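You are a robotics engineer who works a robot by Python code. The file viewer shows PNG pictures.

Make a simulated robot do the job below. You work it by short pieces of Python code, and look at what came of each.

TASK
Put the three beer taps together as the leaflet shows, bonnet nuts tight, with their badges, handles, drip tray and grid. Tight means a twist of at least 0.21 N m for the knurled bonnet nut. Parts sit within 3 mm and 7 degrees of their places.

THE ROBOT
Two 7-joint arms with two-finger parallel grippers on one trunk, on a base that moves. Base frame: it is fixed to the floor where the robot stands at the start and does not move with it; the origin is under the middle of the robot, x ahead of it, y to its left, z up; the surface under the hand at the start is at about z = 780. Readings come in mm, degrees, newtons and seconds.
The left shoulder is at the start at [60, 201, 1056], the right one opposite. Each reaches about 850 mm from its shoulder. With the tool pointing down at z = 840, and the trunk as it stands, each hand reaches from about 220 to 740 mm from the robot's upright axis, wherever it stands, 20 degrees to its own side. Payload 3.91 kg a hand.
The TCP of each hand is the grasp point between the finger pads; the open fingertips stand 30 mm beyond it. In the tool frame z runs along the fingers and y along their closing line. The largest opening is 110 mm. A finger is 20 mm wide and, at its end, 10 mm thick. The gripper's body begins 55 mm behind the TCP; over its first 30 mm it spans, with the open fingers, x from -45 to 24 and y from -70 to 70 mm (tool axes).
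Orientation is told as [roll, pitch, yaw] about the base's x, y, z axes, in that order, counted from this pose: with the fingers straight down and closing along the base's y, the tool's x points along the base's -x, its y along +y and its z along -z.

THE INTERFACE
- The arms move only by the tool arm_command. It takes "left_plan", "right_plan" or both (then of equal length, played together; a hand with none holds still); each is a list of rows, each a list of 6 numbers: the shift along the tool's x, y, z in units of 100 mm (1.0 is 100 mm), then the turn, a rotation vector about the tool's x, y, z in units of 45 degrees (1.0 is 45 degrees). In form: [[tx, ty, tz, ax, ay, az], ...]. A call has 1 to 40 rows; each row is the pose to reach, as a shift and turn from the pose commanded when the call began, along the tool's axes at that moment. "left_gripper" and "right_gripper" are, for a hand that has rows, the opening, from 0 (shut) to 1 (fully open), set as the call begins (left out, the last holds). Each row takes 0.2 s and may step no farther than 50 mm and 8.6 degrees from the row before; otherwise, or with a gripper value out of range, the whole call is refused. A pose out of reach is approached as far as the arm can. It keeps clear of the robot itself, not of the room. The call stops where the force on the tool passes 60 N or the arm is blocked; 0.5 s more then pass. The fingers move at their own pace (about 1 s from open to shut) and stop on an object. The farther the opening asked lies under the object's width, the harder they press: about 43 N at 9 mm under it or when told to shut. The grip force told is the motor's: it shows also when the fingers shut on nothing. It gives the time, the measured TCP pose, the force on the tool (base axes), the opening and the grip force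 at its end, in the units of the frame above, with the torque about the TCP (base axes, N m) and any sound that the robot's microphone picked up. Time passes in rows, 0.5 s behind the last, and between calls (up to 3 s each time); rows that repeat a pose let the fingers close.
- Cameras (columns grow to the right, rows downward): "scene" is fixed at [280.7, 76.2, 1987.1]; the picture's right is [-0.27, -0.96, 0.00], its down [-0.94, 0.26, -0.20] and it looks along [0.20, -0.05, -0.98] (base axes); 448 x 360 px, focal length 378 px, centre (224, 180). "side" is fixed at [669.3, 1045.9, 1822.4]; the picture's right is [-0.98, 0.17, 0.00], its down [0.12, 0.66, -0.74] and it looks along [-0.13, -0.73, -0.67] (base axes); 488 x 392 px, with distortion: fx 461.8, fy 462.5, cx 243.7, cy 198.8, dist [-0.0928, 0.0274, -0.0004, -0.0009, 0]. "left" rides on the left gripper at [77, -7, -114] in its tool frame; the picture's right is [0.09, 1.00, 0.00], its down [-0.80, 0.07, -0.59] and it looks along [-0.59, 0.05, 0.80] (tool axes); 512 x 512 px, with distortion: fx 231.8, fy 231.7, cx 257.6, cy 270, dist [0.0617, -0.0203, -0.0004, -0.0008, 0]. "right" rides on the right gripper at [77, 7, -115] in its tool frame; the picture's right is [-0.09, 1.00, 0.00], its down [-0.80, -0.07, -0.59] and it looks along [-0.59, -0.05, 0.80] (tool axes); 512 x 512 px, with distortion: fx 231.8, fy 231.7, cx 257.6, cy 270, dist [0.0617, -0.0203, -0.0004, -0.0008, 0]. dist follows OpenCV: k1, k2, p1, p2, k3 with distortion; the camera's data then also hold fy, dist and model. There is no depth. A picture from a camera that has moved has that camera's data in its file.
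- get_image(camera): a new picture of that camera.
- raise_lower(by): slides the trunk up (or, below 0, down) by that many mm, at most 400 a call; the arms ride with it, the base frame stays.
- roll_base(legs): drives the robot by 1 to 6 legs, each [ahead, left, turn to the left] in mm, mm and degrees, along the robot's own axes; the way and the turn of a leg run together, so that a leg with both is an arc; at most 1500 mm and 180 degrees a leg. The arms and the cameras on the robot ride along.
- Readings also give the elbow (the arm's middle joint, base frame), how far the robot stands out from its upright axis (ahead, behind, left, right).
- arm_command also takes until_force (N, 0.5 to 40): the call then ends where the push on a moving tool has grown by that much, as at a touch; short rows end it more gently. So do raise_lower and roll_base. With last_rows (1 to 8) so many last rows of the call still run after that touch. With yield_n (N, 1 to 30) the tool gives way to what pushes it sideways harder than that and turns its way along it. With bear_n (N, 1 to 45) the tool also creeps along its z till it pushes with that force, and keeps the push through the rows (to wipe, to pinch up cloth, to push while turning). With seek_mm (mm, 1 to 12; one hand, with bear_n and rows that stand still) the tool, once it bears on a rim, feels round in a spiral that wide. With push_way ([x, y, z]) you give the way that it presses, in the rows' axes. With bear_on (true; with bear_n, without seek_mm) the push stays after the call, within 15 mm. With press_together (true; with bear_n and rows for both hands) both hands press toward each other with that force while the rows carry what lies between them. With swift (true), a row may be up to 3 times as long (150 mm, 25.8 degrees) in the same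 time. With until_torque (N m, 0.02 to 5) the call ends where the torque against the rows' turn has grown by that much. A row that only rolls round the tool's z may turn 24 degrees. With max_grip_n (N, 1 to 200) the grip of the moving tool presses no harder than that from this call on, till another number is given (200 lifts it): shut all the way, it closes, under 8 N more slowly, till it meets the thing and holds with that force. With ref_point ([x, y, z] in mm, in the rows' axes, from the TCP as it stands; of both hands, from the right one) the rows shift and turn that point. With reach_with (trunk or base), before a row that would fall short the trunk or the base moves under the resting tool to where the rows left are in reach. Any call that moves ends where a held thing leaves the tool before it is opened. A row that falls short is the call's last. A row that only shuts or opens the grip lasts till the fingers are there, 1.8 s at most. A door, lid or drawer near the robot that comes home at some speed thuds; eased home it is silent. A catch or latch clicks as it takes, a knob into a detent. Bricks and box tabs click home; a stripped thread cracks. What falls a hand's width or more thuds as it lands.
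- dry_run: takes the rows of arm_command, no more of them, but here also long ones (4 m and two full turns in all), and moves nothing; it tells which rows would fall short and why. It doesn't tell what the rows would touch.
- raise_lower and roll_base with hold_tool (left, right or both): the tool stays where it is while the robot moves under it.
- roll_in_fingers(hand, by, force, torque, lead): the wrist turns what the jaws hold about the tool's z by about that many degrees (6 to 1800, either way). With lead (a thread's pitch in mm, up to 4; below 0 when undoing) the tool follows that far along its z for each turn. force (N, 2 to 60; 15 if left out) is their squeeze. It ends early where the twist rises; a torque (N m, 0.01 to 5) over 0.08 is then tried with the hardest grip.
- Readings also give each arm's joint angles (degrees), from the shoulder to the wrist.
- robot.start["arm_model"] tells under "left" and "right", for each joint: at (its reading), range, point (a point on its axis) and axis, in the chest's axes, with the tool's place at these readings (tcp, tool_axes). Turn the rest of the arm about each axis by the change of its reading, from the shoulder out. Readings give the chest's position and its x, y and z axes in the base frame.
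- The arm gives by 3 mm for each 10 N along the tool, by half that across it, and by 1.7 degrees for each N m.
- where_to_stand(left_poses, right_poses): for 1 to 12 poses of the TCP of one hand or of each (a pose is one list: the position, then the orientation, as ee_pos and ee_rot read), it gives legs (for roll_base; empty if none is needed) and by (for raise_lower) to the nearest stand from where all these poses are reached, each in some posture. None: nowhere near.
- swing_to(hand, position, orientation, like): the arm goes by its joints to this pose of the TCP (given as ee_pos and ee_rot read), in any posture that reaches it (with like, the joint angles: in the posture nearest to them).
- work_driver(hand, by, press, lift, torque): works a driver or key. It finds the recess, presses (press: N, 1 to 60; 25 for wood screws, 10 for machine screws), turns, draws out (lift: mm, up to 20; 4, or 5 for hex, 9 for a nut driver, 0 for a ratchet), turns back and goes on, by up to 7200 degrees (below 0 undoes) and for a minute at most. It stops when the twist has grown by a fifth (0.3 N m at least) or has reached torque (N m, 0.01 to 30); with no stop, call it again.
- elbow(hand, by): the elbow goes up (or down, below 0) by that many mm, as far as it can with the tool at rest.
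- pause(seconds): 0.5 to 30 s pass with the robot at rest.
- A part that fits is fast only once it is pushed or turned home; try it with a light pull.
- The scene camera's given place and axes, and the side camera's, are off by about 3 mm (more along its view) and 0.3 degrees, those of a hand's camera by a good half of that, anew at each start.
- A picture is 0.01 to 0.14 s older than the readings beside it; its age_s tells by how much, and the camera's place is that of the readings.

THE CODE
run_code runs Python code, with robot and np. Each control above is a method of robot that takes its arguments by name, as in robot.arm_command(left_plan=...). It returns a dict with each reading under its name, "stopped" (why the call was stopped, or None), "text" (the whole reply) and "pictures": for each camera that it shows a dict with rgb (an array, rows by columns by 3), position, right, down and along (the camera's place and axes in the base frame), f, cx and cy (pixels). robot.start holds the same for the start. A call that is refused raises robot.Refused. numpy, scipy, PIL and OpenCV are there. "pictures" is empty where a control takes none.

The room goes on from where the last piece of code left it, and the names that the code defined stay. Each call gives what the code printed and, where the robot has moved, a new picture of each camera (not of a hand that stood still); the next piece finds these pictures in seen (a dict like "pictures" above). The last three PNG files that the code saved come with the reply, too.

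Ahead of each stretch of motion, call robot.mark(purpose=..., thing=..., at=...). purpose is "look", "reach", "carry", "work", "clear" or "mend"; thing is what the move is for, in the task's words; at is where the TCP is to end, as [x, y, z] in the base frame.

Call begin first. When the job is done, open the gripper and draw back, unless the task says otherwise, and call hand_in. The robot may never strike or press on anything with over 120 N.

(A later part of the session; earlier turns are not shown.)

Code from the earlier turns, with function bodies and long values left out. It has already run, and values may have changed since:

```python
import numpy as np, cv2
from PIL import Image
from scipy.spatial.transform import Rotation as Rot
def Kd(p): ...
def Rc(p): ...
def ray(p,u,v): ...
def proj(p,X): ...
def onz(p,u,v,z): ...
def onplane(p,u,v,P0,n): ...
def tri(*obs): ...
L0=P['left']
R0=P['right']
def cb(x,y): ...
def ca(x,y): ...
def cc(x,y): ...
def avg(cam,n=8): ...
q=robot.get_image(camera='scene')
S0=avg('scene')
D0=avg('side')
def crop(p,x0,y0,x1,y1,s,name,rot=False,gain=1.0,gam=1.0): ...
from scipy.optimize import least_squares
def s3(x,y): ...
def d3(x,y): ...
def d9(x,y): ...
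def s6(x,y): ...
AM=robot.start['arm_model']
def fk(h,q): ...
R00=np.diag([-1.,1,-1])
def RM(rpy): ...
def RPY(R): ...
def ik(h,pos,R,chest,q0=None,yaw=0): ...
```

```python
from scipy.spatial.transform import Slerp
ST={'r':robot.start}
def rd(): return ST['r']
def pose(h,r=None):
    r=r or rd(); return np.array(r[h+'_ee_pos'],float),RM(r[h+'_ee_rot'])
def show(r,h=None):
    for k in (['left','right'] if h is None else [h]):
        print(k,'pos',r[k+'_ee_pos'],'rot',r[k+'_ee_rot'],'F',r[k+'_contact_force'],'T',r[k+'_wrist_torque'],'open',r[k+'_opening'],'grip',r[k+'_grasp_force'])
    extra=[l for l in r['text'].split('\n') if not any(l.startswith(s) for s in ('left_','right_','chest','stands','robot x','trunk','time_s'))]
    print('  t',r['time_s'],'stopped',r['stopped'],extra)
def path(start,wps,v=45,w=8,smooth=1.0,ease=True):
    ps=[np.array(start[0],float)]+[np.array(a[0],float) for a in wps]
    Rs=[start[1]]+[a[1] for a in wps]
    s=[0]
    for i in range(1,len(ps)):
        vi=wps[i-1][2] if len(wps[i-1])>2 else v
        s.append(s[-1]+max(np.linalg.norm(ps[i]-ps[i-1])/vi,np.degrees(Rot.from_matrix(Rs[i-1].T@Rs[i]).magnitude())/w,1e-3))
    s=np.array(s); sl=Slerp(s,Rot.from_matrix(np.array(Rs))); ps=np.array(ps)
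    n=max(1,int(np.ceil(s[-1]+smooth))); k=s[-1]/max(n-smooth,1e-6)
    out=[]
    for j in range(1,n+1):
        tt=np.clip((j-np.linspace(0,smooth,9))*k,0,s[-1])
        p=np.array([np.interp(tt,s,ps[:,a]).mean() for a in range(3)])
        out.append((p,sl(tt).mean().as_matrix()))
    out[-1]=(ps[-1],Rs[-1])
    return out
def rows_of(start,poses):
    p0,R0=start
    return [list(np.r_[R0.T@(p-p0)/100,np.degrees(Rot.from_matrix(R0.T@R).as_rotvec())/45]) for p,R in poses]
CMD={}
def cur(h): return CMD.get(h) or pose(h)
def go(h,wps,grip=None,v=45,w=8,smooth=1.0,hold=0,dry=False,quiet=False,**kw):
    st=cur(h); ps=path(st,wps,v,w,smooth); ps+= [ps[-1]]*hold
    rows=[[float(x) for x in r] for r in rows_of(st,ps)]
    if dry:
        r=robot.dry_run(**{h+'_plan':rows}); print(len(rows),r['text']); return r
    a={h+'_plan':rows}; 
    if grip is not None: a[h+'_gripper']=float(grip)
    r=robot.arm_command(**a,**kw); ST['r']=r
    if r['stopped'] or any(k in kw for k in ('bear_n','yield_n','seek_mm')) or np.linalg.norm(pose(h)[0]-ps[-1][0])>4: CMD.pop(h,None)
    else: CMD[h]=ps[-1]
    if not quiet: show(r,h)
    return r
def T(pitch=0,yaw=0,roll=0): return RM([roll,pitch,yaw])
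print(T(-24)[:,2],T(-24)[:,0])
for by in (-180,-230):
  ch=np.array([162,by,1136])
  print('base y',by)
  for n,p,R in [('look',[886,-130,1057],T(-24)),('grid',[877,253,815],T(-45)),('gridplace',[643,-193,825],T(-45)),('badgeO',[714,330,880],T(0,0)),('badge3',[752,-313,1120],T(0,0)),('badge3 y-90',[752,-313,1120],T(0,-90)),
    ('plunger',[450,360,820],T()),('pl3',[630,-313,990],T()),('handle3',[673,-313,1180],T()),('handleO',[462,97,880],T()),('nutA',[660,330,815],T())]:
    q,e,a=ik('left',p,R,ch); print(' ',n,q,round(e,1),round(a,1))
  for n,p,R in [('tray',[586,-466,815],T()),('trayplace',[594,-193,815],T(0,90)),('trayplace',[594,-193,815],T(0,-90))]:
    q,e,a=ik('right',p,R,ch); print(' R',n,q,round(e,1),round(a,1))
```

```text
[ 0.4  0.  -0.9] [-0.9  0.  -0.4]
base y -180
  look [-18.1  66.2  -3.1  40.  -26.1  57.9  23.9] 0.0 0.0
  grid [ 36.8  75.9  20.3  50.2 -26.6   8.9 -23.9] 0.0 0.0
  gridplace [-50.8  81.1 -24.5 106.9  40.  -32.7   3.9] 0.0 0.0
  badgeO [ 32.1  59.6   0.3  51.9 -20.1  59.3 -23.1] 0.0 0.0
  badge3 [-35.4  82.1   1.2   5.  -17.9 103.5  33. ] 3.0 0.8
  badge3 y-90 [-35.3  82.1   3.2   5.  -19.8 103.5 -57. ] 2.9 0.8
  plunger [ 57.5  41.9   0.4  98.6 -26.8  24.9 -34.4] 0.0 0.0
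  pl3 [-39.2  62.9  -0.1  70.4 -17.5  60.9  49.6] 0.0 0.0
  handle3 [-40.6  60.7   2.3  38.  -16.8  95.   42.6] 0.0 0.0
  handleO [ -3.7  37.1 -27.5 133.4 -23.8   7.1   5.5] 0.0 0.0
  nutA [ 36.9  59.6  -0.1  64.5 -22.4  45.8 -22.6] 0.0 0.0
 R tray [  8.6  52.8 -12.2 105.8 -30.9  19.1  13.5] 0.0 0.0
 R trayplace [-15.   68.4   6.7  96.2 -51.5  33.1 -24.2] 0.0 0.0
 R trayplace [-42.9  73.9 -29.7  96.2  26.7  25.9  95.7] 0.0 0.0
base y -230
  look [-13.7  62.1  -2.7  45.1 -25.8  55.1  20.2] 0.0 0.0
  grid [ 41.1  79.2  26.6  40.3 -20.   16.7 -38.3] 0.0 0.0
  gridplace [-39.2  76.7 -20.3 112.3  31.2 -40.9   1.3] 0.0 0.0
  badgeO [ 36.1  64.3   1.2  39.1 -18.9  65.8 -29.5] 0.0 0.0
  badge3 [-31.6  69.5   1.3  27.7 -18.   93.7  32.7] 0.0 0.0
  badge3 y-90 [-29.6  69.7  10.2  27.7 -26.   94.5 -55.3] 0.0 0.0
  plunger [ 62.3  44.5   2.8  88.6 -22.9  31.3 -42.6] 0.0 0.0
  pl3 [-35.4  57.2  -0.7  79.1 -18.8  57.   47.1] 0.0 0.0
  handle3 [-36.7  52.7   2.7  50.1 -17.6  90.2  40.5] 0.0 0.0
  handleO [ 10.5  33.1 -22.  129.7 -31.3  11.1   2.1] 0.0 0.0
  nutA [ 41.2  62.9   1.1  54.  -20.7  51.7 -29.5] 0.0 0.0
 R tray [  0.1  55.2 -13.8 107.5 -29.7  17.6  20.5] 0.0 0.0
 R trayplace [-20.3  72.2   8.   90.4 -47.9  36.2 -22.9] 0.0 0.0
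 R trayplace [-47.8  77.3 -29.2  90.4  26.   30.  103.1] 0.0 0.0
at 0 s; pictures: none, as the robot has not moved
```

```python
robot.mark(purpose='reach',thing='beer taps: stand in front of the tower',at=[557,115,1242])
r=robot.raise_lower(by=80); ST['r']=r; show(r)
r=robot.roll_base(legs=[[160,-228,0]]); ST['r']=r; show(r); CMD.clear()
print(r['robot x, y, heading'],r['chest position'],r['chest axes'],r['stands out'])
def go2(wl,wr,gl=None,gr=None,v=45,w=8,smooth=1.0,dry=False,**kw):
    sl,sr=cur('left'),cur('right')
    pl,pr=path(sl,wl,v,w,smooth),path(sr,wr,v,w,smooth)
    n=max(len(pl),len(pr)); pl+=[pl[-1]]*(n-len(pl)); pr+=[pr[-1]]*(n-len(pr))
    a=dict(left_plan=[[float(x) for x in q] for q in rows_of(sl,pl)],right_plan=[[float(x) for x in q] for q in rows_of(sr,pr)])
    if dry:
        r=robot.dry_run(**a); print(n,r['text']); return r
    if gl is not None:a['left_gripper']=gl
    if gr is not None:a['right_gripper']=gr
    r=robot.arm_command(**a,**kw); ST['r']=r
    for h,ps in(('left',pl),('right',pr)):
        if r['stopped'] or np.linalg.norm(pose(h)[0]-ps[-1][0])>4: CMD.pop(h,None)
        else: CMD[h]=ps[-1]
    show(r); return r
go2([([760,-100,1170],T(-24)),([886,-130,1062],T(-24))],[([560,-466,1050],T(0,0))],dry=True)
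```

```text
left pos [398.3, 343.8, 1241.9] rot [-0.2, 0.2, 0.0] F [0.7, 1.5, -0.3] T [0.01, 0.02, 0.01] open 110.2 grip 0.0
right pos [376.1, -36.5, 1319.1] rot [-0.1, 0.1, -0.1] F [-0.2, -0.8, 0.7] T [0.05, -0.01, 0.0] open 110.0 grip 0.0
  t 1.5 stopped None []
left pos [555.3, 114.6, 1241.8] rot [-0.1, 0.1, 0.4] F [0.4, -0.3, -0.8] T [0.04, 0.0, 0.0] open 110.2 grip 0.1
right pos [536.6, -266.8, 1319.5] rot [-0.2, 0.1, 0.4] F [0.1, 0.3, 0.2] T [-0.02, 0.01, 0.0] open 110.0 grip 0.1
  t 3.8 stopped None []
[158.4, -231.1, 0.6] [161.5, -230.8, 1135.4] [[1.0, 0.0062, -0.0016], [-0.0062, 1.0, -0.0005], [0.0016, 0.0005, 1.0]] [442.0, 287.0, 413.0, 307.0]
12 every row is in reach
at 4 s; pictures: scene, right, left, side
```

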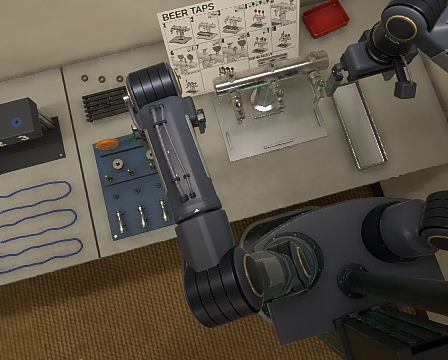

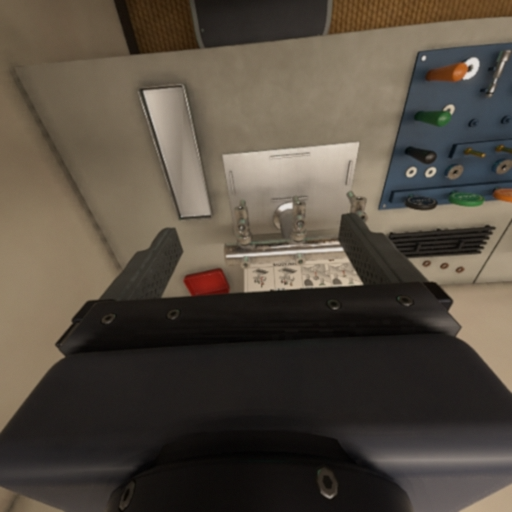

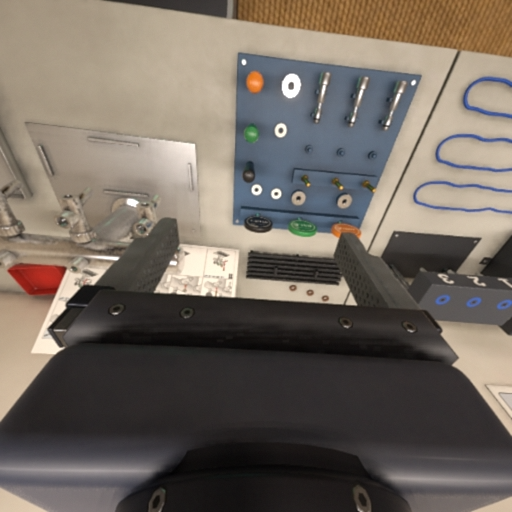

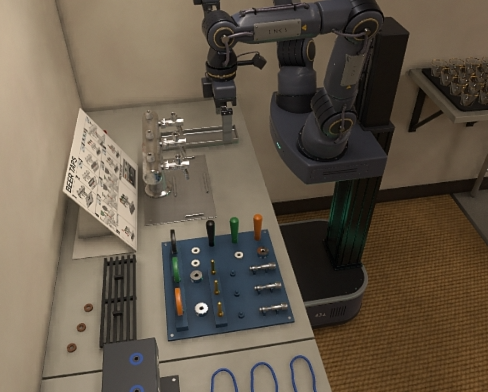

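```python
L1=avg('left',4);R1=avg('right',4)
robot.mark(purpose='look',thing='leaflet',at=[886,-130,1062])
go2([([720,-140,1130],T(-12))],[([570,-466,1080],T(0,0))])
L2=avg('left',6);R2=avg('right',6)
go('left',[([886,-130,1062],T(-24))],v=35)
L3=avg('left',10)
crop(L3,0,0,512,300,3,'a.png',rot=True)
crop(L2,0,0,512,300,3,'b.png',rot=True)
crop(R2,0,0,512,300,3,'c.png',rot=True)
```

```text
left pos [717.1, -141.7, 1131.5] rot [0.1, -11.8, 0.3] F [0.2, -1.3, 0.1] T [-0.02, -0.02, 0.0] open 110.2 grip 0.0
right pos [565.3, -464.9, 1079.7] rot [0.0, 0.0, 0.0] F [1.0, -0.5, -0.2] T [-0.02, 0.01, -0.01] open 110.0 grip 0.1
  t 6.8 stopped None ["left joints allow a turn about the tool's z of: [220.0, -190.0]", "right joints allow a turn about the tool's z of: [240.0, -190.0]"]
left pos [883.7, -129.8, 1063.2] rot [0.0, -23.8, 0.0] F [0.2, -0.3, 0.7] T [0.0, 0.01, 0.0] open 110.2 grip 0.1
  t 8.8 stopped None ["left joints allow a turn about the tool's z of: [200.0, -160.0]"]
at 9 s; pictures: scene, right, left, side, a.png, b.png, c.png
```

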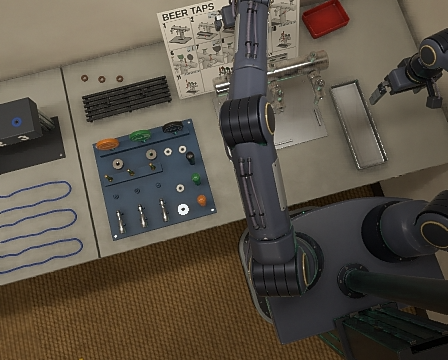

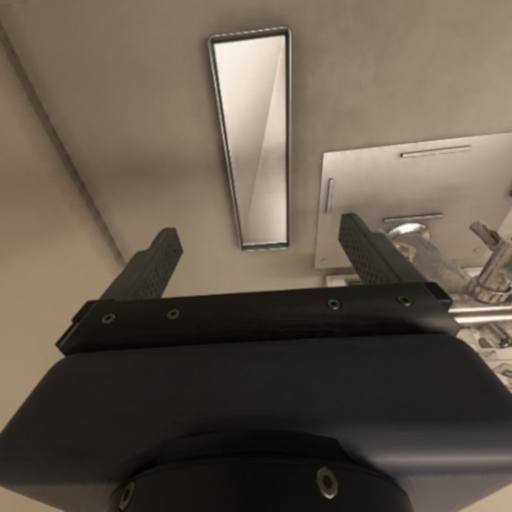

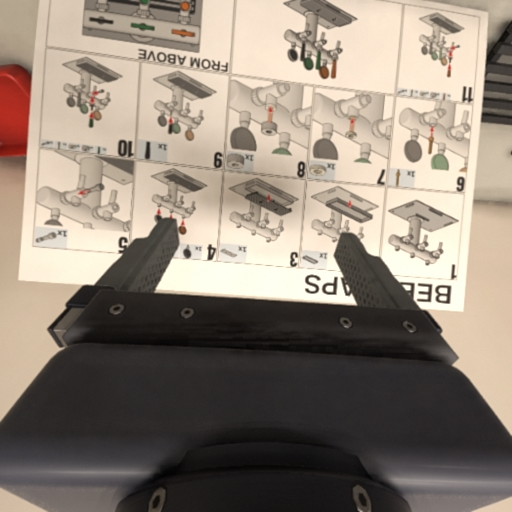

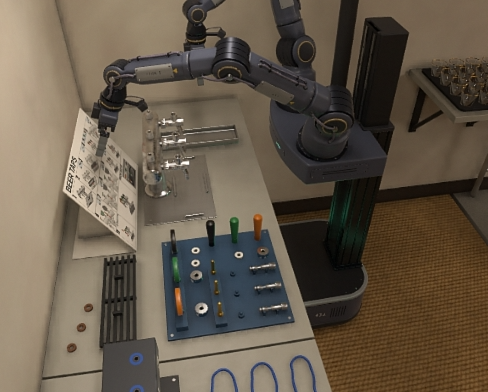

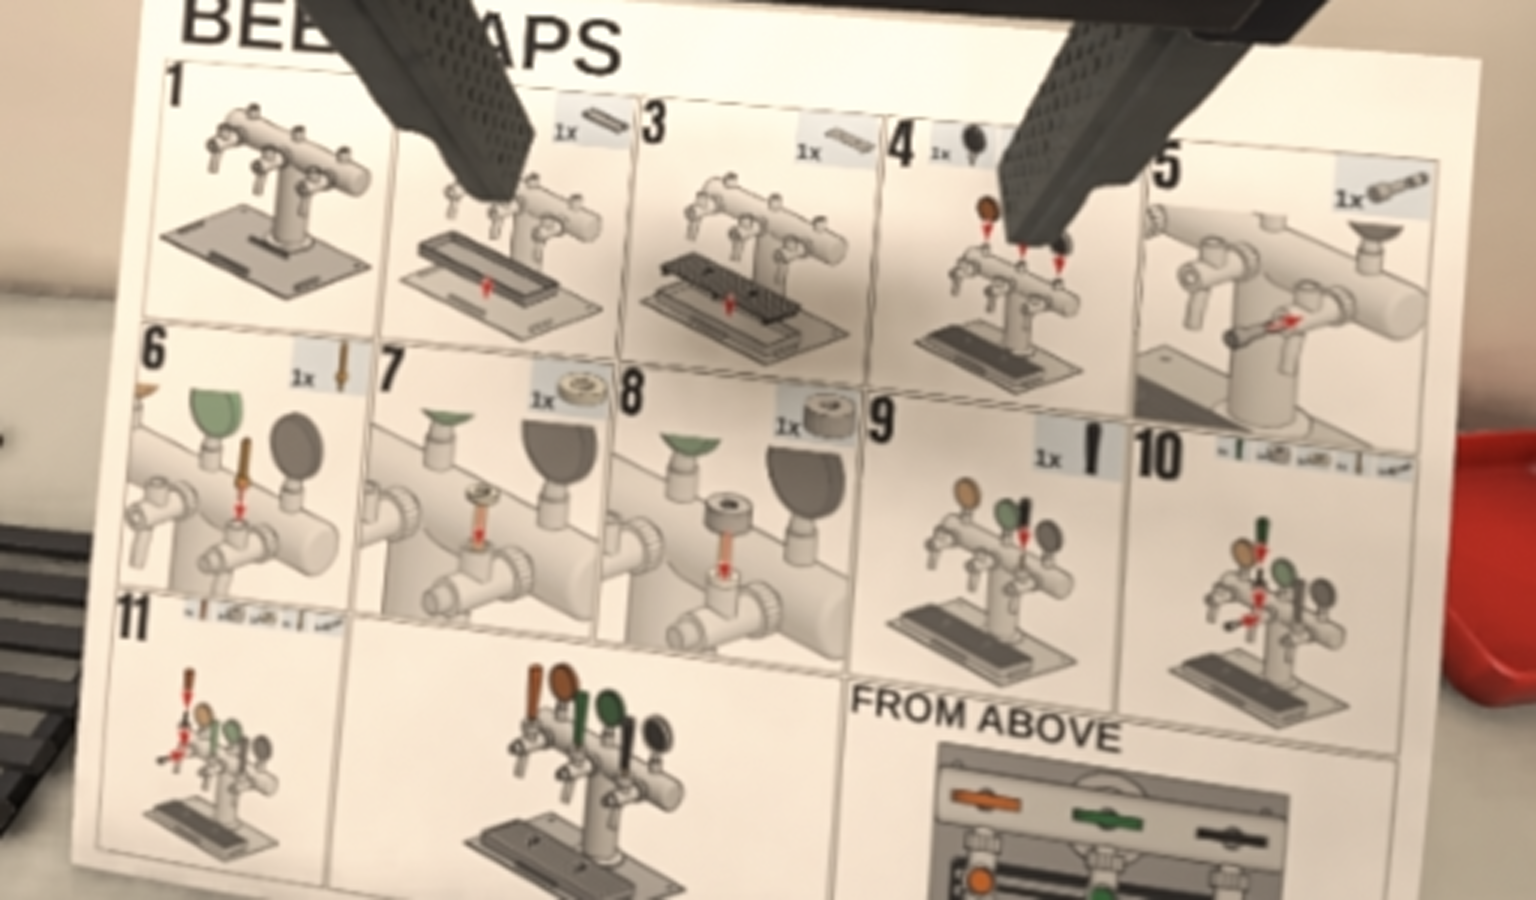

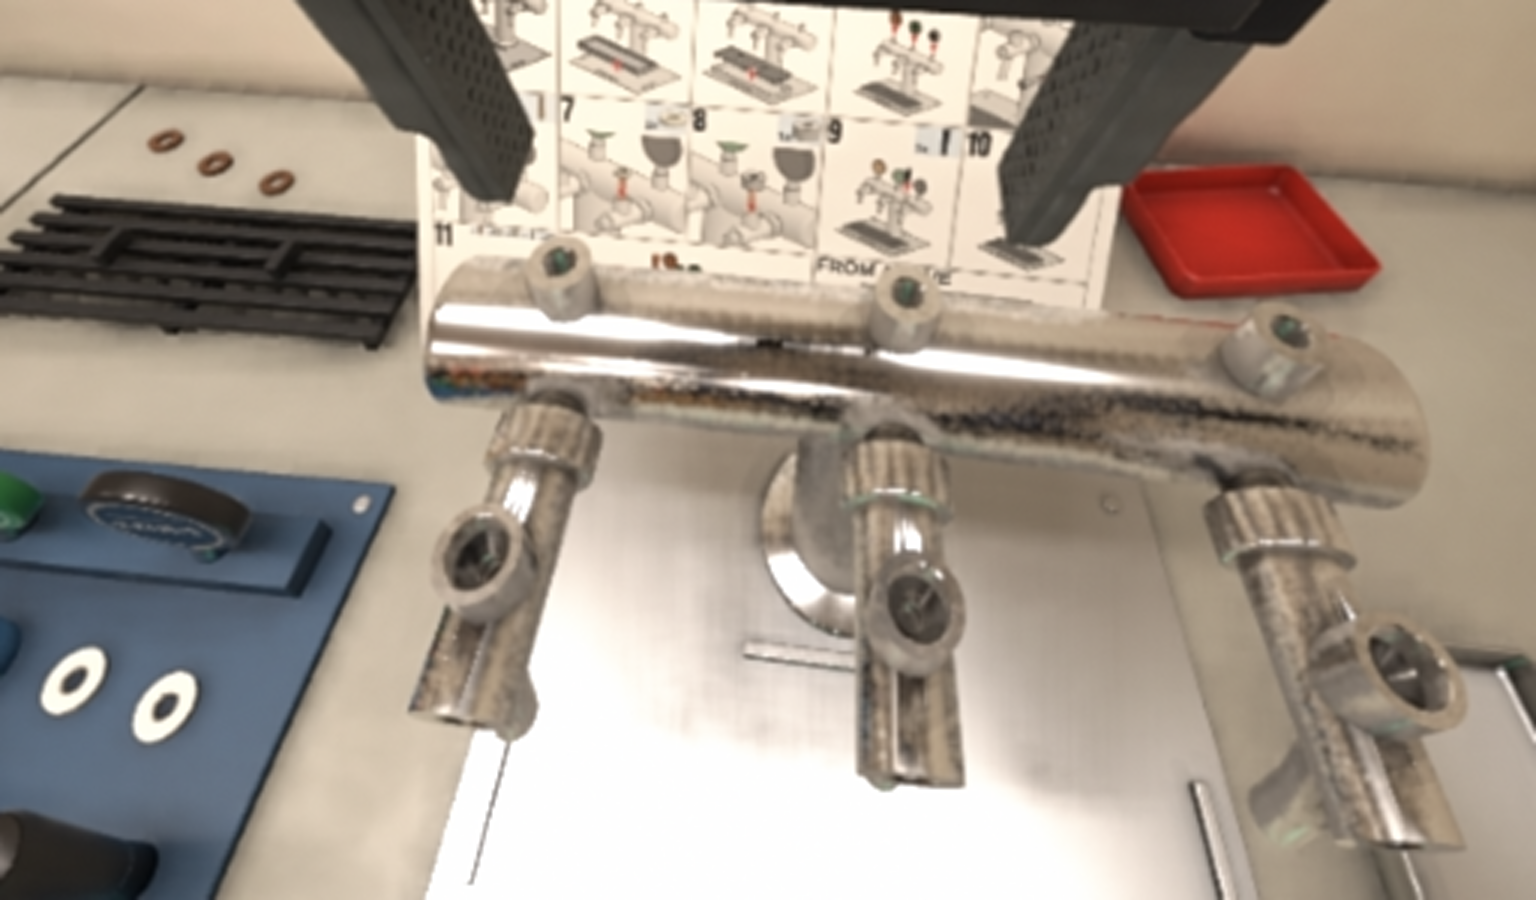

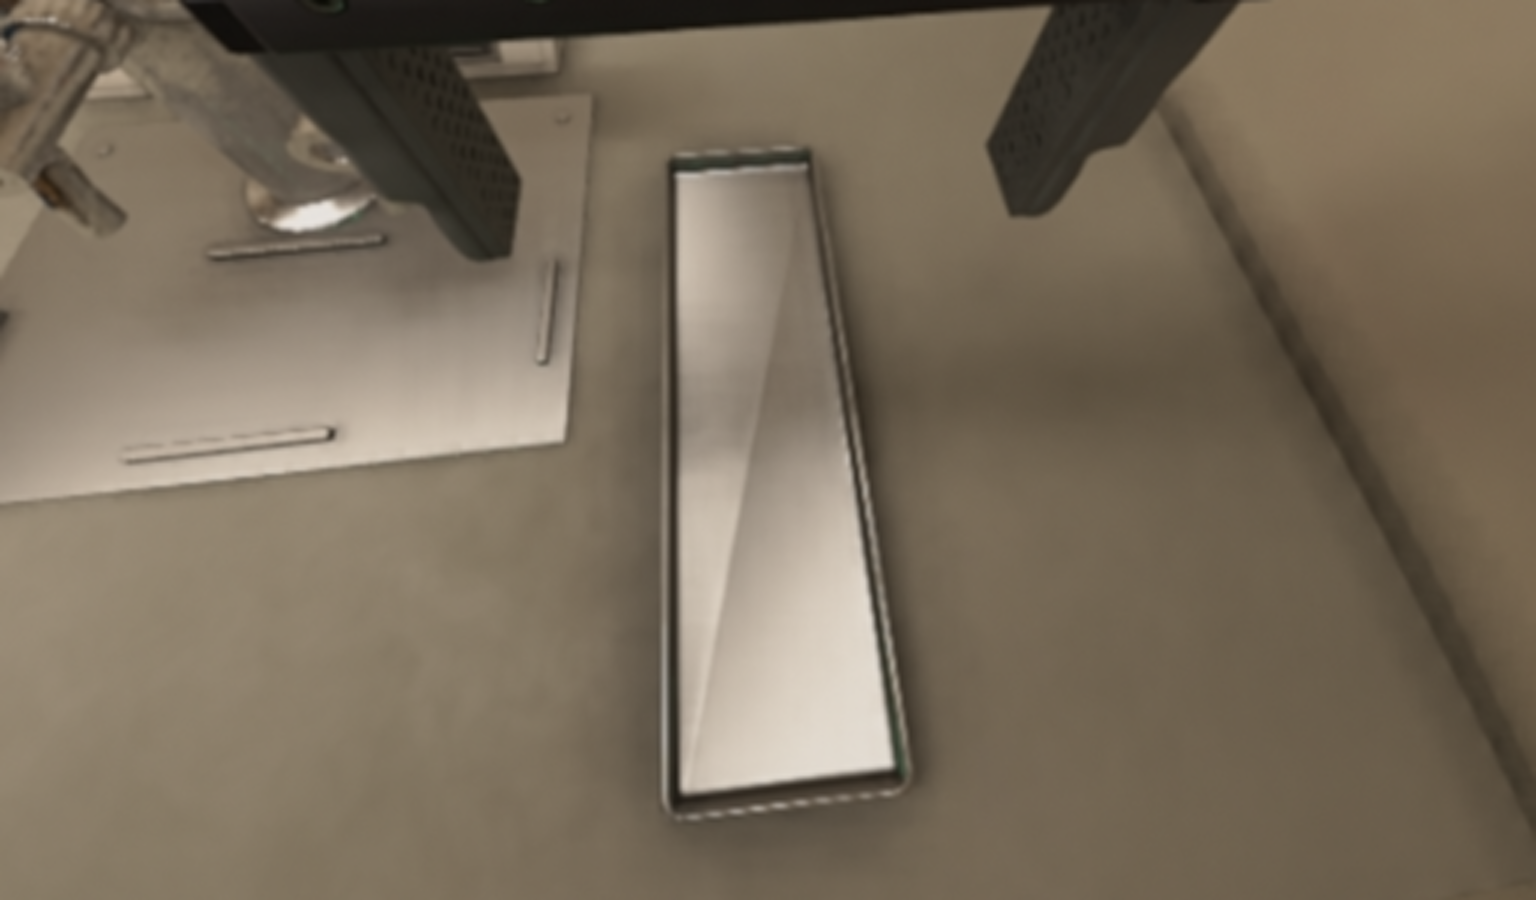

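```python
crop(L3,25,140,230,270,7,'a.png',rot=True)
crop(L3,220,70,480,200,6,'b.png',rot=True)
crop(L3,60,0,380,90,5,'c.png',rot=True)
```

```text
at 9 s; pictures: a.png, b.png, c.png
```

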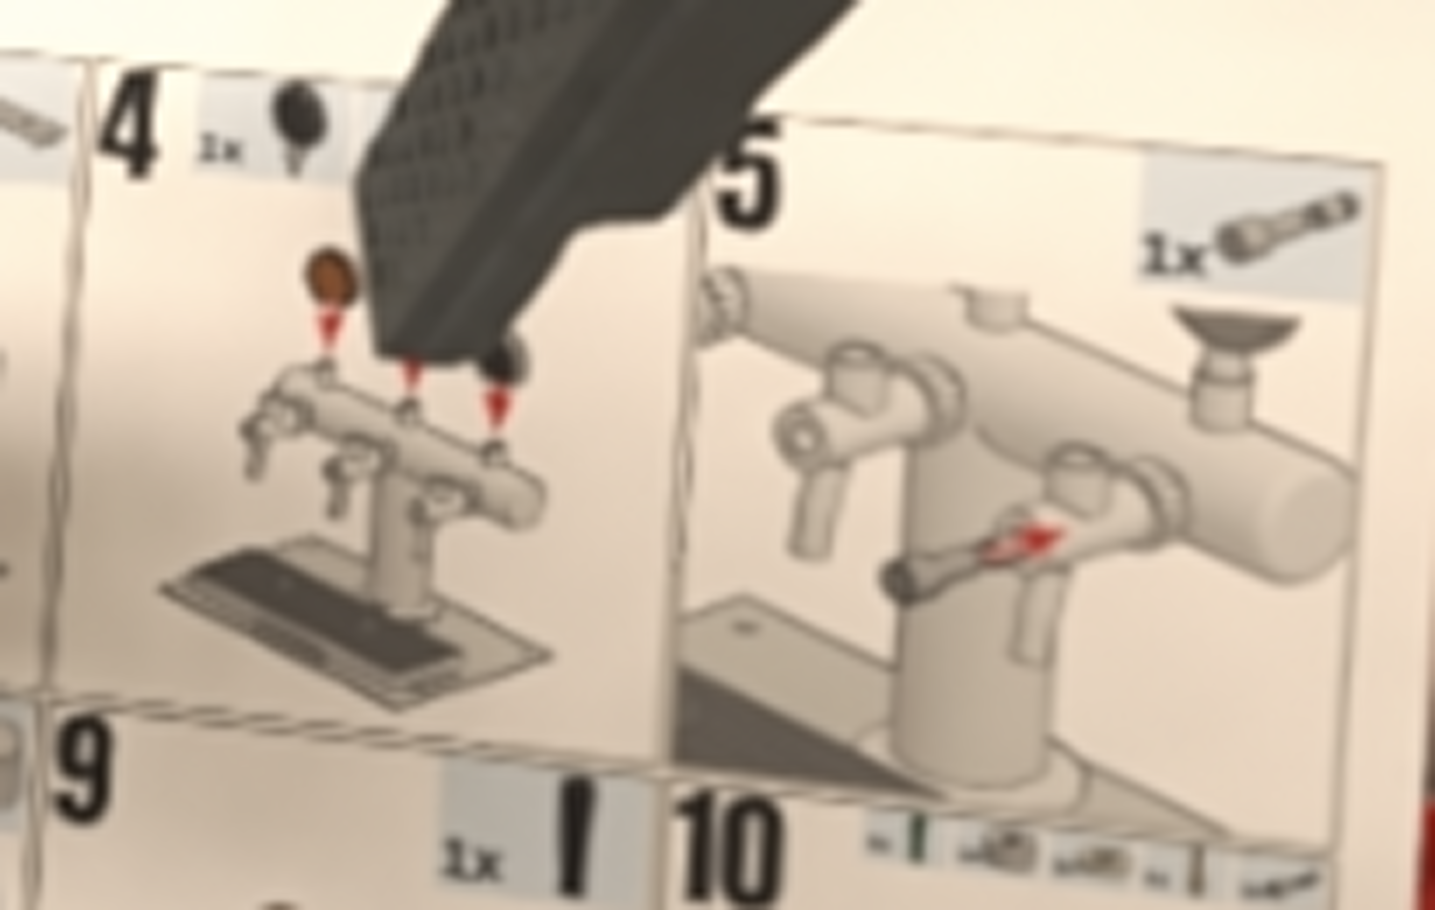

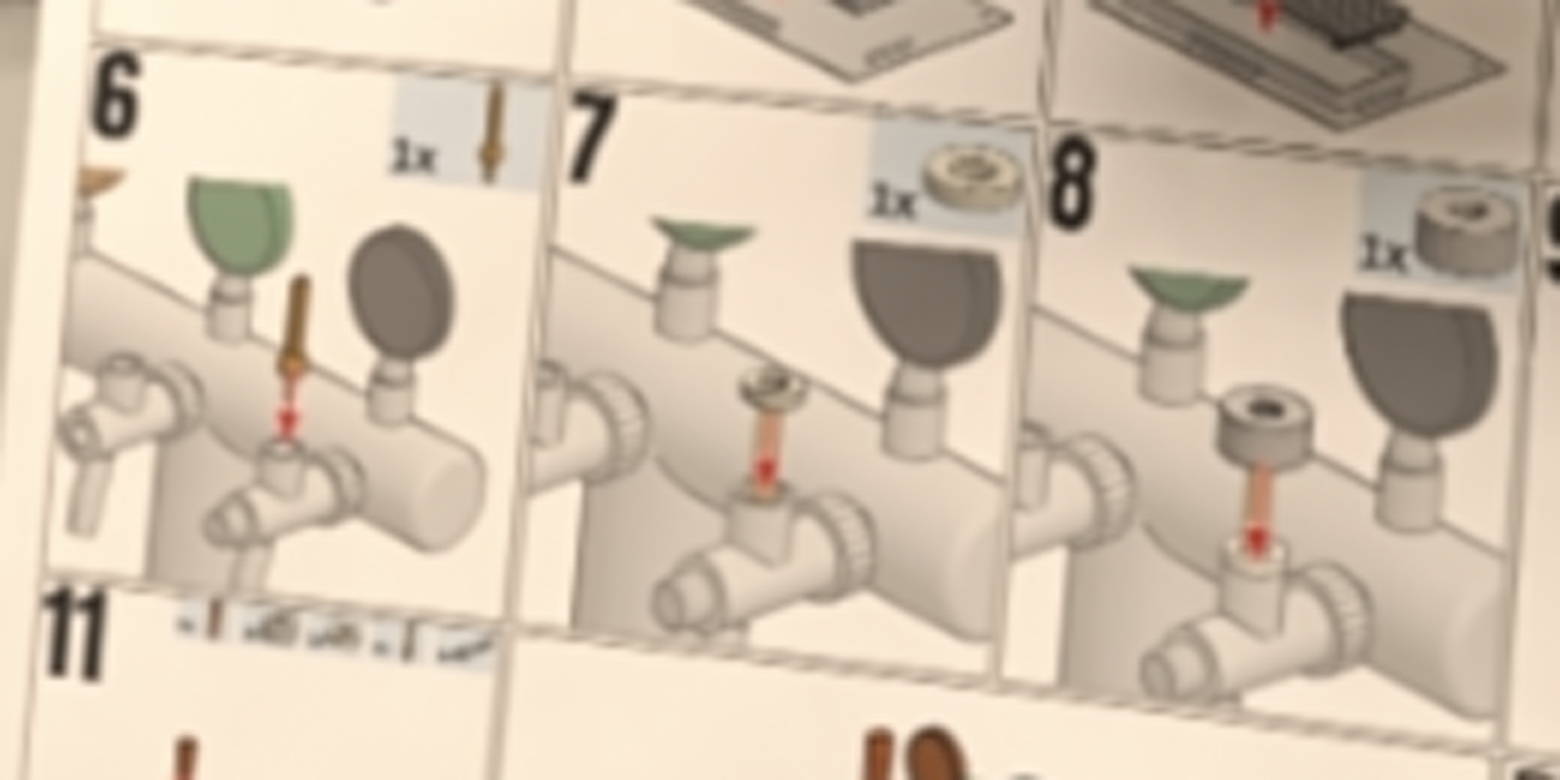

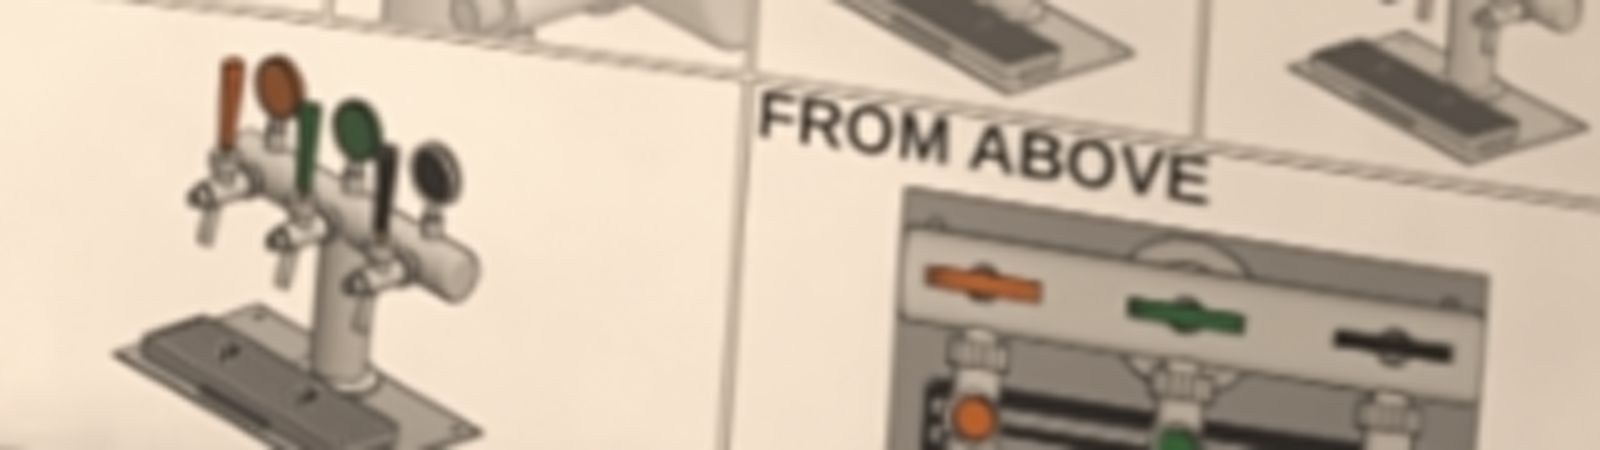

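```python
def gcrop(p,x0,y0,x1,y1,s,name,step=10,gain=1.0,gam=1.0,marks=None):
    a=np.asarray(p['rgb']).astype(np.float32)[y0:y1,x0:x1]
    a=cv2.resize(a,None,fx=s,fy=s,interpolation=cv2.INTER_CUBIC)
    a=np.clip(a*gain,0,255); a=np.ascontiguousarray((255*(a/255)**gam).astype(np.uint8))
    for u in range((x0//step+1)*step,x1,step):
        X=int((u-x0+.5)*s); cv2.line(a,(X,0),(X,8),(255,255,0),1); cv2.putText(a,str(u),(X-12,20),0,.4,(255,255,0),1)
    for v in range((y0//step+1)*step,y1,step):
        Y=int((v-y0+.5)*s); cv2.line(a,(0,Y),(8,Y),(255,255,0),1); cv2.putText(a,str(v),(10,Y+4),0,.4,(255,255,0),1)
    if marks is not None:
        for m in marks:
            for (u,v) in np.atleast_2d(proj(p,m)):
                cv2.circle(a,(int(round((u-x0+.5)*s-.5)),int(round((v-y0+.5)*s-.5))),1,(255,0,255),-1)
    if name: Image.fromarray(a).save(name)
    return a
def rc3(p,x,y): return (p,511.5-x/3,299.5-y/3)
print(R2['position'],L2['position'],L3['position'])
for n,q in [('plate NR',(565,442)),('plate FR',(592,95))]: print(n,onz(*rc3(R2,*q),783))
for n,q in [('rail R near',(542,360)),('rail R far',(551,261)),('rail F l',(125,457)),('rail F r',(331,434)),('rail B l',(211,254)),('rail B r',(383,239))]: print(n,onz(*rc3(R2,*q),787))
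for n,q in [('NL',(665,818)),('NR',(912,793)),('FL',(670,155)),('FR',(810,147))]: print('tray',n,onz(*rc3(R2,*q),803))
for n,q,z in [('bon1',(480,555),1003),('bon2',(917,604),1003),('bon3',(1405,668),1003),('s1',(560,261),1020),('s2',(907,291),1020),('s3',(1287,329),1020)]: print(n,onz(*rc3(L2,*q),z))
gcrop(R2,190,15,512,290,4,'a.png',step=20)
gcrop(R1,120,70,390,290,5,'b.png',step=20)
gcrop(L1,0,100,260,290,5,'c.png',step=20)
```

```text
[ 487.1 -458.4 1195. ] [ 619.5 -149.7 1227. ] [ 766.  -136.5 1136.5]
plate NR [ 568.  -360.3  783. ]
plate FR [ 795.4 -361.   783. ]
rail R near [ 609.9 -344.9  787. ]
rail R far [ 668.  -344.2  787. ]
rail F l [ 584.1 -139.9  787. ]
rail F r [ 583.9 -239.9  787. ]
rail B l [ 693.5 -140.9  787. ]
rail B r [ 693.  -240.2  787. ]
tray NL [ 430.4 -414.8  803. ]
tray NR [ 428.7 -511.1  803. ]
tray FL [ 726.9 -419.   803. ]
tray FR [ 724.6 -510.9  803. ]
bon1 [ 672.8  -72.3 1003. ]
bon2 [ 672.8 -189.4 1003. ]
bon3 [ 672.7 -308.1 1003. ]
s1 [ 753.7  -71.2 1020. ]
s2 [ 753.9 -190.2 1020. ]
s3 [ 753.9 -309.3 1020. ]
at 9 s; pictures: a.png, b.png, c.png
```

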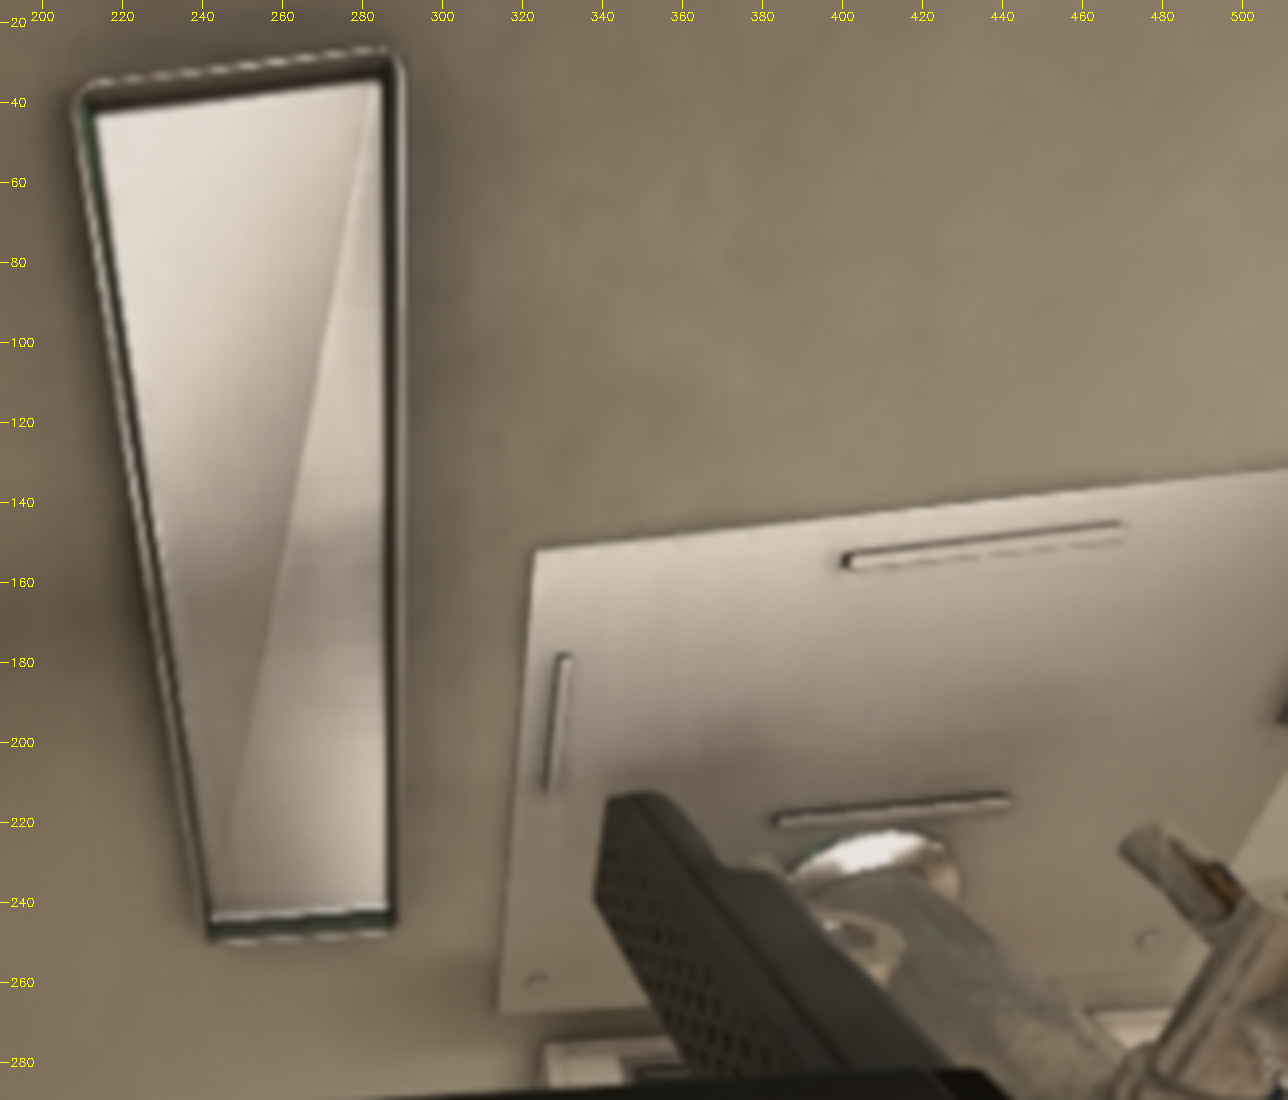

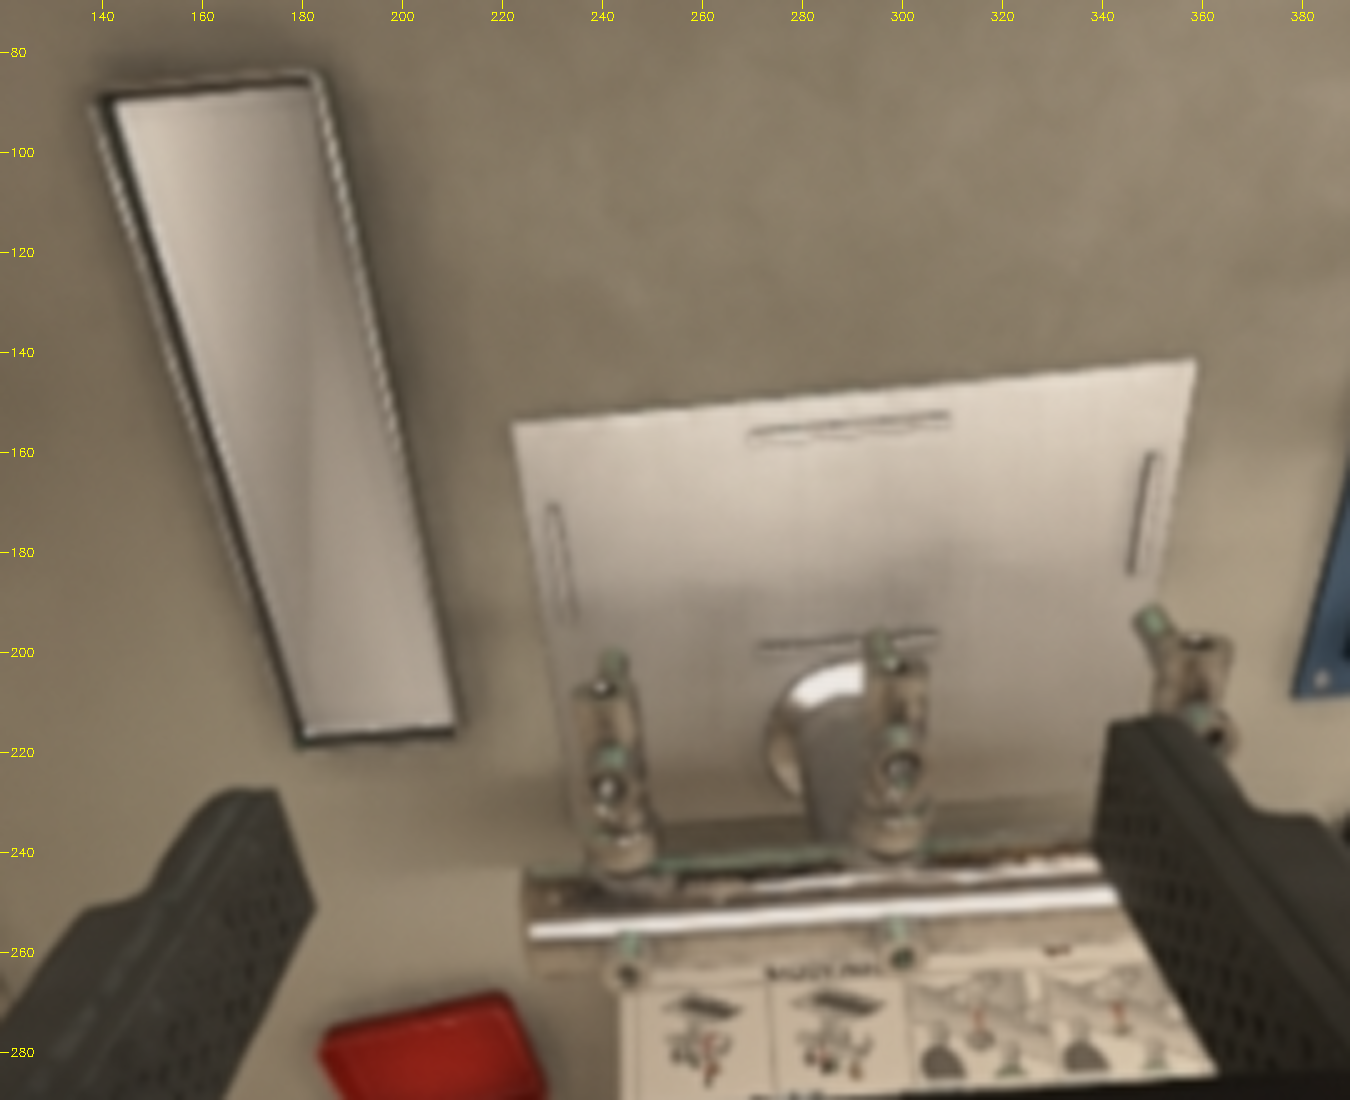

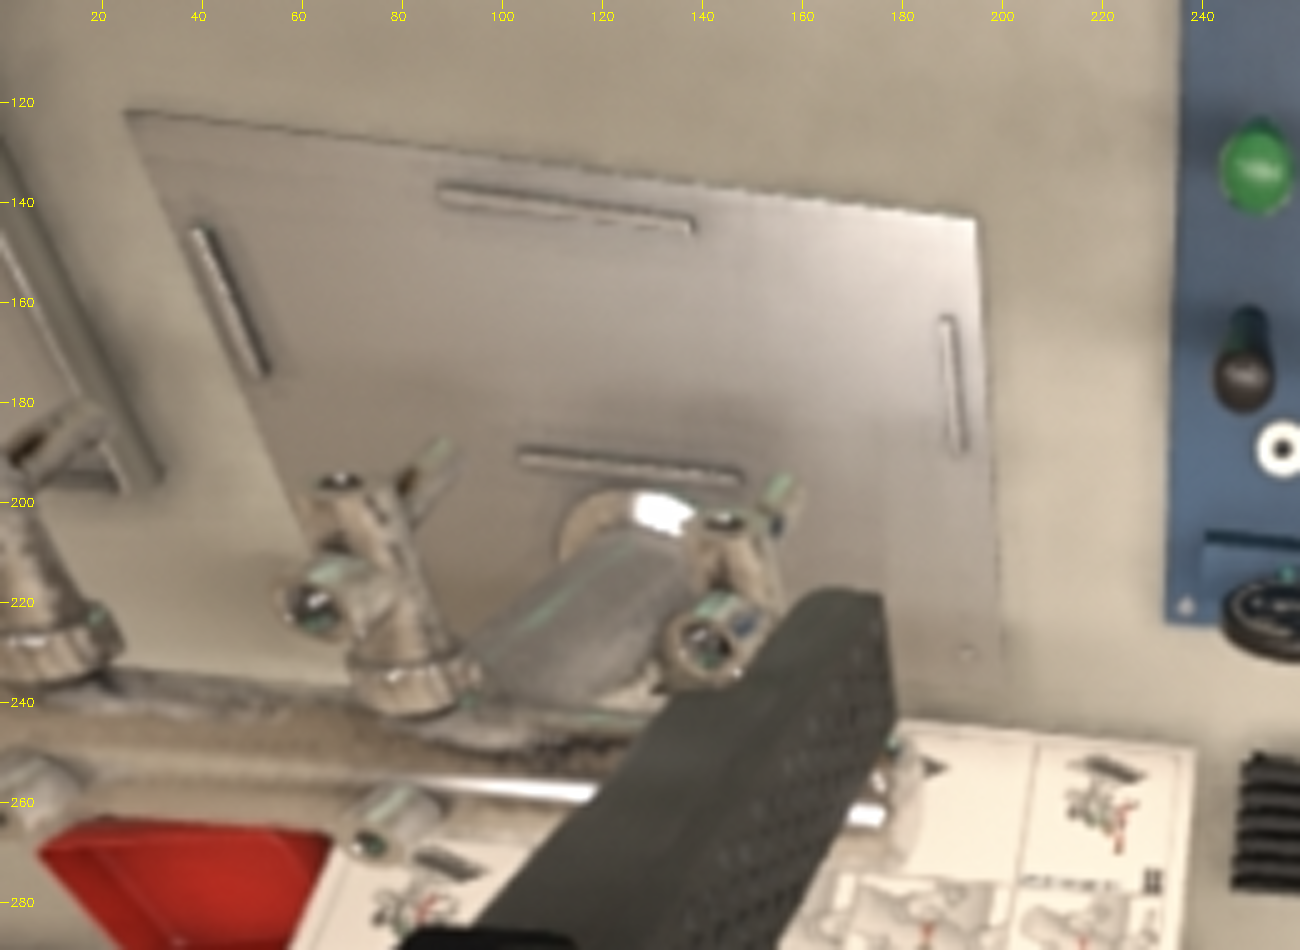

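```python
def mk(p,x0,y0,s): return lambda x,y:(p,x0+(x+.5)/s-.5,y0+(y+.5)/s-.5)
r2=mk(R2,190,15,4); r1=mk(R1,120,70,5); l1=mk(L1,0,100,5)
for n,o in [('plate NR',[r2(535,549),r1(512,424),l1(125,111)]),('plate NL',[r1(1197,359),l1(977,217)]),
 ('railF r',[r2(845,561),r1(750,439),l1(440,192)]),('railF l',[r2(1125,531),r1(949,419),l1(694,226)]),
 ('railB r',[r2(777,821),l1(518,456)]),('railB l',[r2(1010,800),l1(743,477)]),
 ('railR n',[r2(565,657),r1(553,505),l1(200,229)]),('railR f',[r2(549,793),r1(571,622),l1(264,376)]),
 ('railL n',[r1(1156,454),l1(947,317)]),('railL f',[r1(1138,574),l1(961,451)]),
 ('spout2',[r2(1138,838),r1(877,640),l1(440,455)]),('spout1',[r1(1150,620),l1(785,485)]),
 ('tray NR',[r2(74,88),r1(87,89)]),('tray NL',[r2(403,46),r1(319,68)]),('tray FL',[r2(398,932),r1(460,739)]),('tray FR',[r2(205,944),r1(292,751)]),
 ('tray in NR',[r2(95,115),r1(113,101)]),('tray in FR',[r2(211,916),r1(303,734)]),
 ('bon1',[l1(705,643),rc3(L2,480,555)]),('bon2',[l1(312,607),r1(901,767),rc3(L2,917,604)]),('bon3',[r1(607,788),rc3(L2,1405,668)]),
 ('s2',[l1(369,842),r1(902,957),rc3(L2,907,291)]),('s3',[r1(628,971),rc3(L2,1287,329)])]:
    print(n,*tri(*o))
for h in('left','right'):
    r=rd(); p,R,_=fk(h,r[h+'_joint angles']); C=np.array(r['chest axes']).T
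    print(h,C@p+r['chest position'],r[h+'_ee_pos'],r[h+'_joint angles'],r[h+'_elbow'])
print(r['robot x, y, heading'],r['chest position'],r['chest axes'])
```

```text
plate NR [ 569.5 -359.4  780.4] [1.4 2.8 4.1]
plate NL [570.8 -20.6 779.6] [3.2 3.2]
railF r [ 584.7 -240.1  786.9] [0.7 3.  3.8]
railF l [ 585.  -139.3  787.3] [0.9 4.  4.4]
railB r [ 694.9 -240.6  788.6] [2.4 2.4]
railB l [ 695.  -139.1  787.1] [1.6 1.6]
railR n [ 609.4 -344.4  785.8] [0.3 4.6 4.7]
railR f [ 670.  -344.5  783.9] [0.5 4.1 4.1]
railL n [610.4 -35.4 786.5] [3.4 3.4]
railL f [669.8 -34.4 785.2] [3.6 3.6]
spout2 [ 647.9 -191.8  912.6] [1.  4.1 4.5]
spout1 [648.1 -70.3 912.1] [2.2 2.2]
tray NR [ 428.3 -511.7  797.7] [0.9 0.9]
tray NL [ 428.  -413.5  795.7] [0.8 0.8]
tray FL [ 724.  -416.   802.4] [2.8 2.8]
tray FR [ 720.3 -510.8  808.2] [1.3 1.3]
tray in NR [ 432.2 -508.6  781.5] [0.9 0.9]
tray in FR [ 718.4 -509.1  786.7] [0.2 0.2]
bon1 [673.7 -71.  999.4] [0. 0.]
bon2 [ 671.7 -191.1  997. ] [2.9 5.1 2.5]
bon3 [ 671.7 -313.2  992.4] [3.8 3.8]
s2 [ 751.8 -190.8 1017.4] [2.2 5.4 3.3]
s3 [ 751.7 -311.5 1013.9] [5.2 5.2]
left [ 882.1 -129.6 1064.2] [883.7, -129.8, 1063.2] [-12.0, 61.1, 3.6, 45.8, -32.3, 56.8, 22.8] [508.2, -31.2, 1312.9]
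right [ 563.7 -464.8 1080.9] [565.1, -464.9, 1079.7] [-20.7, 15.0, -20.5, 109.9, -17.6, 57.5, 10.9] [305.6, -516.2, 1455.2]
[158.3, -231.0, 0.6] [162.8, -231.0, 1136.3] [[1.0, 0.0063, -0.0022], [-0.0063, 1.0, 0.0004], [0.0022, -0.0004, 1.0]]
at 9 s; pictures: none, as the robot has not moved
```

```python
def boxpts(p,R,x,y,z,n=12):
    out=[]
    for a in np.linspace(0,1,n):
        for i in (0,1):
            for j in (0,1):
                out+= [[x[0]+a*(x[1]-x[0]),y[i],z[j]],[x[i],y[0]+a*(y[1]-y[0]),z[j]],[x[i],y[j],z[0]+a*(z[1]-z[0])]]
    return np.array(out)@R.T+p
def circ(c,r,ax=(0,0,1),n=36):
    ax=np.array(ax,float);ax/=np.linalg.norm(ax); u=np.cross(ax,[0.3,1,0.01] if abs(ax[1])<.9 else [1,0,0]);u/=np.linalg.norm(u);v=np.cross(ax,u)
    t=np.linspace(0,2*np.pi,n,endpoint=False); return np.array(c)+r*(np.outer(np.cos(t),u)+np.outer(np.sin(t),v))
p,R=pose('right',robot.start)
m=[boxpts(p,R,(-45,24),(-70,70),(-85,-55)),circ(p+R@[0,0,-120],35),circ(p+R@[0,0,-160],35),p+R@[77,7,-115],p+R@[0,0,-205]]
a=gcrop(D0,250,0,340,110,8,None,marks=m,gam=.7)
p,R=pose('left',robot.start)
m=[boxpts(p,R,(-45,24),(-70,70),(-85,-55)),circ(p+R@[0,0,-120],35),circ(p+R@[0,0,-160],35),p+R@[77,7,-115],p+R@[0,0,-205]]
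b=gcrop(D0,280,85,380,235,6,None,marks=m,gam=.7)
Image.fromarray(np.hstack([np.pad(a,((0,20),(0,0),(0,0))),b])).save('a.png')
S1=avg('scene')
p,R=pose('right')
m=[boxpts(p,R,(-45,24),(-70,70),(-85,-55)),circ(p+R@[0,0,-120],35),circ(p+R@[0,0,-160],35),p+R@[77,7,-115],p+R@[0,0,-205]]
gcrop(S1,360,30,448,125,10,'b.png',marks=m,gam=.7)
crop(R2,0,200,512,512,2,'c.png',gam=.55)
```

```text
at 9 s; pictures: a.png, b.png, c.png
```

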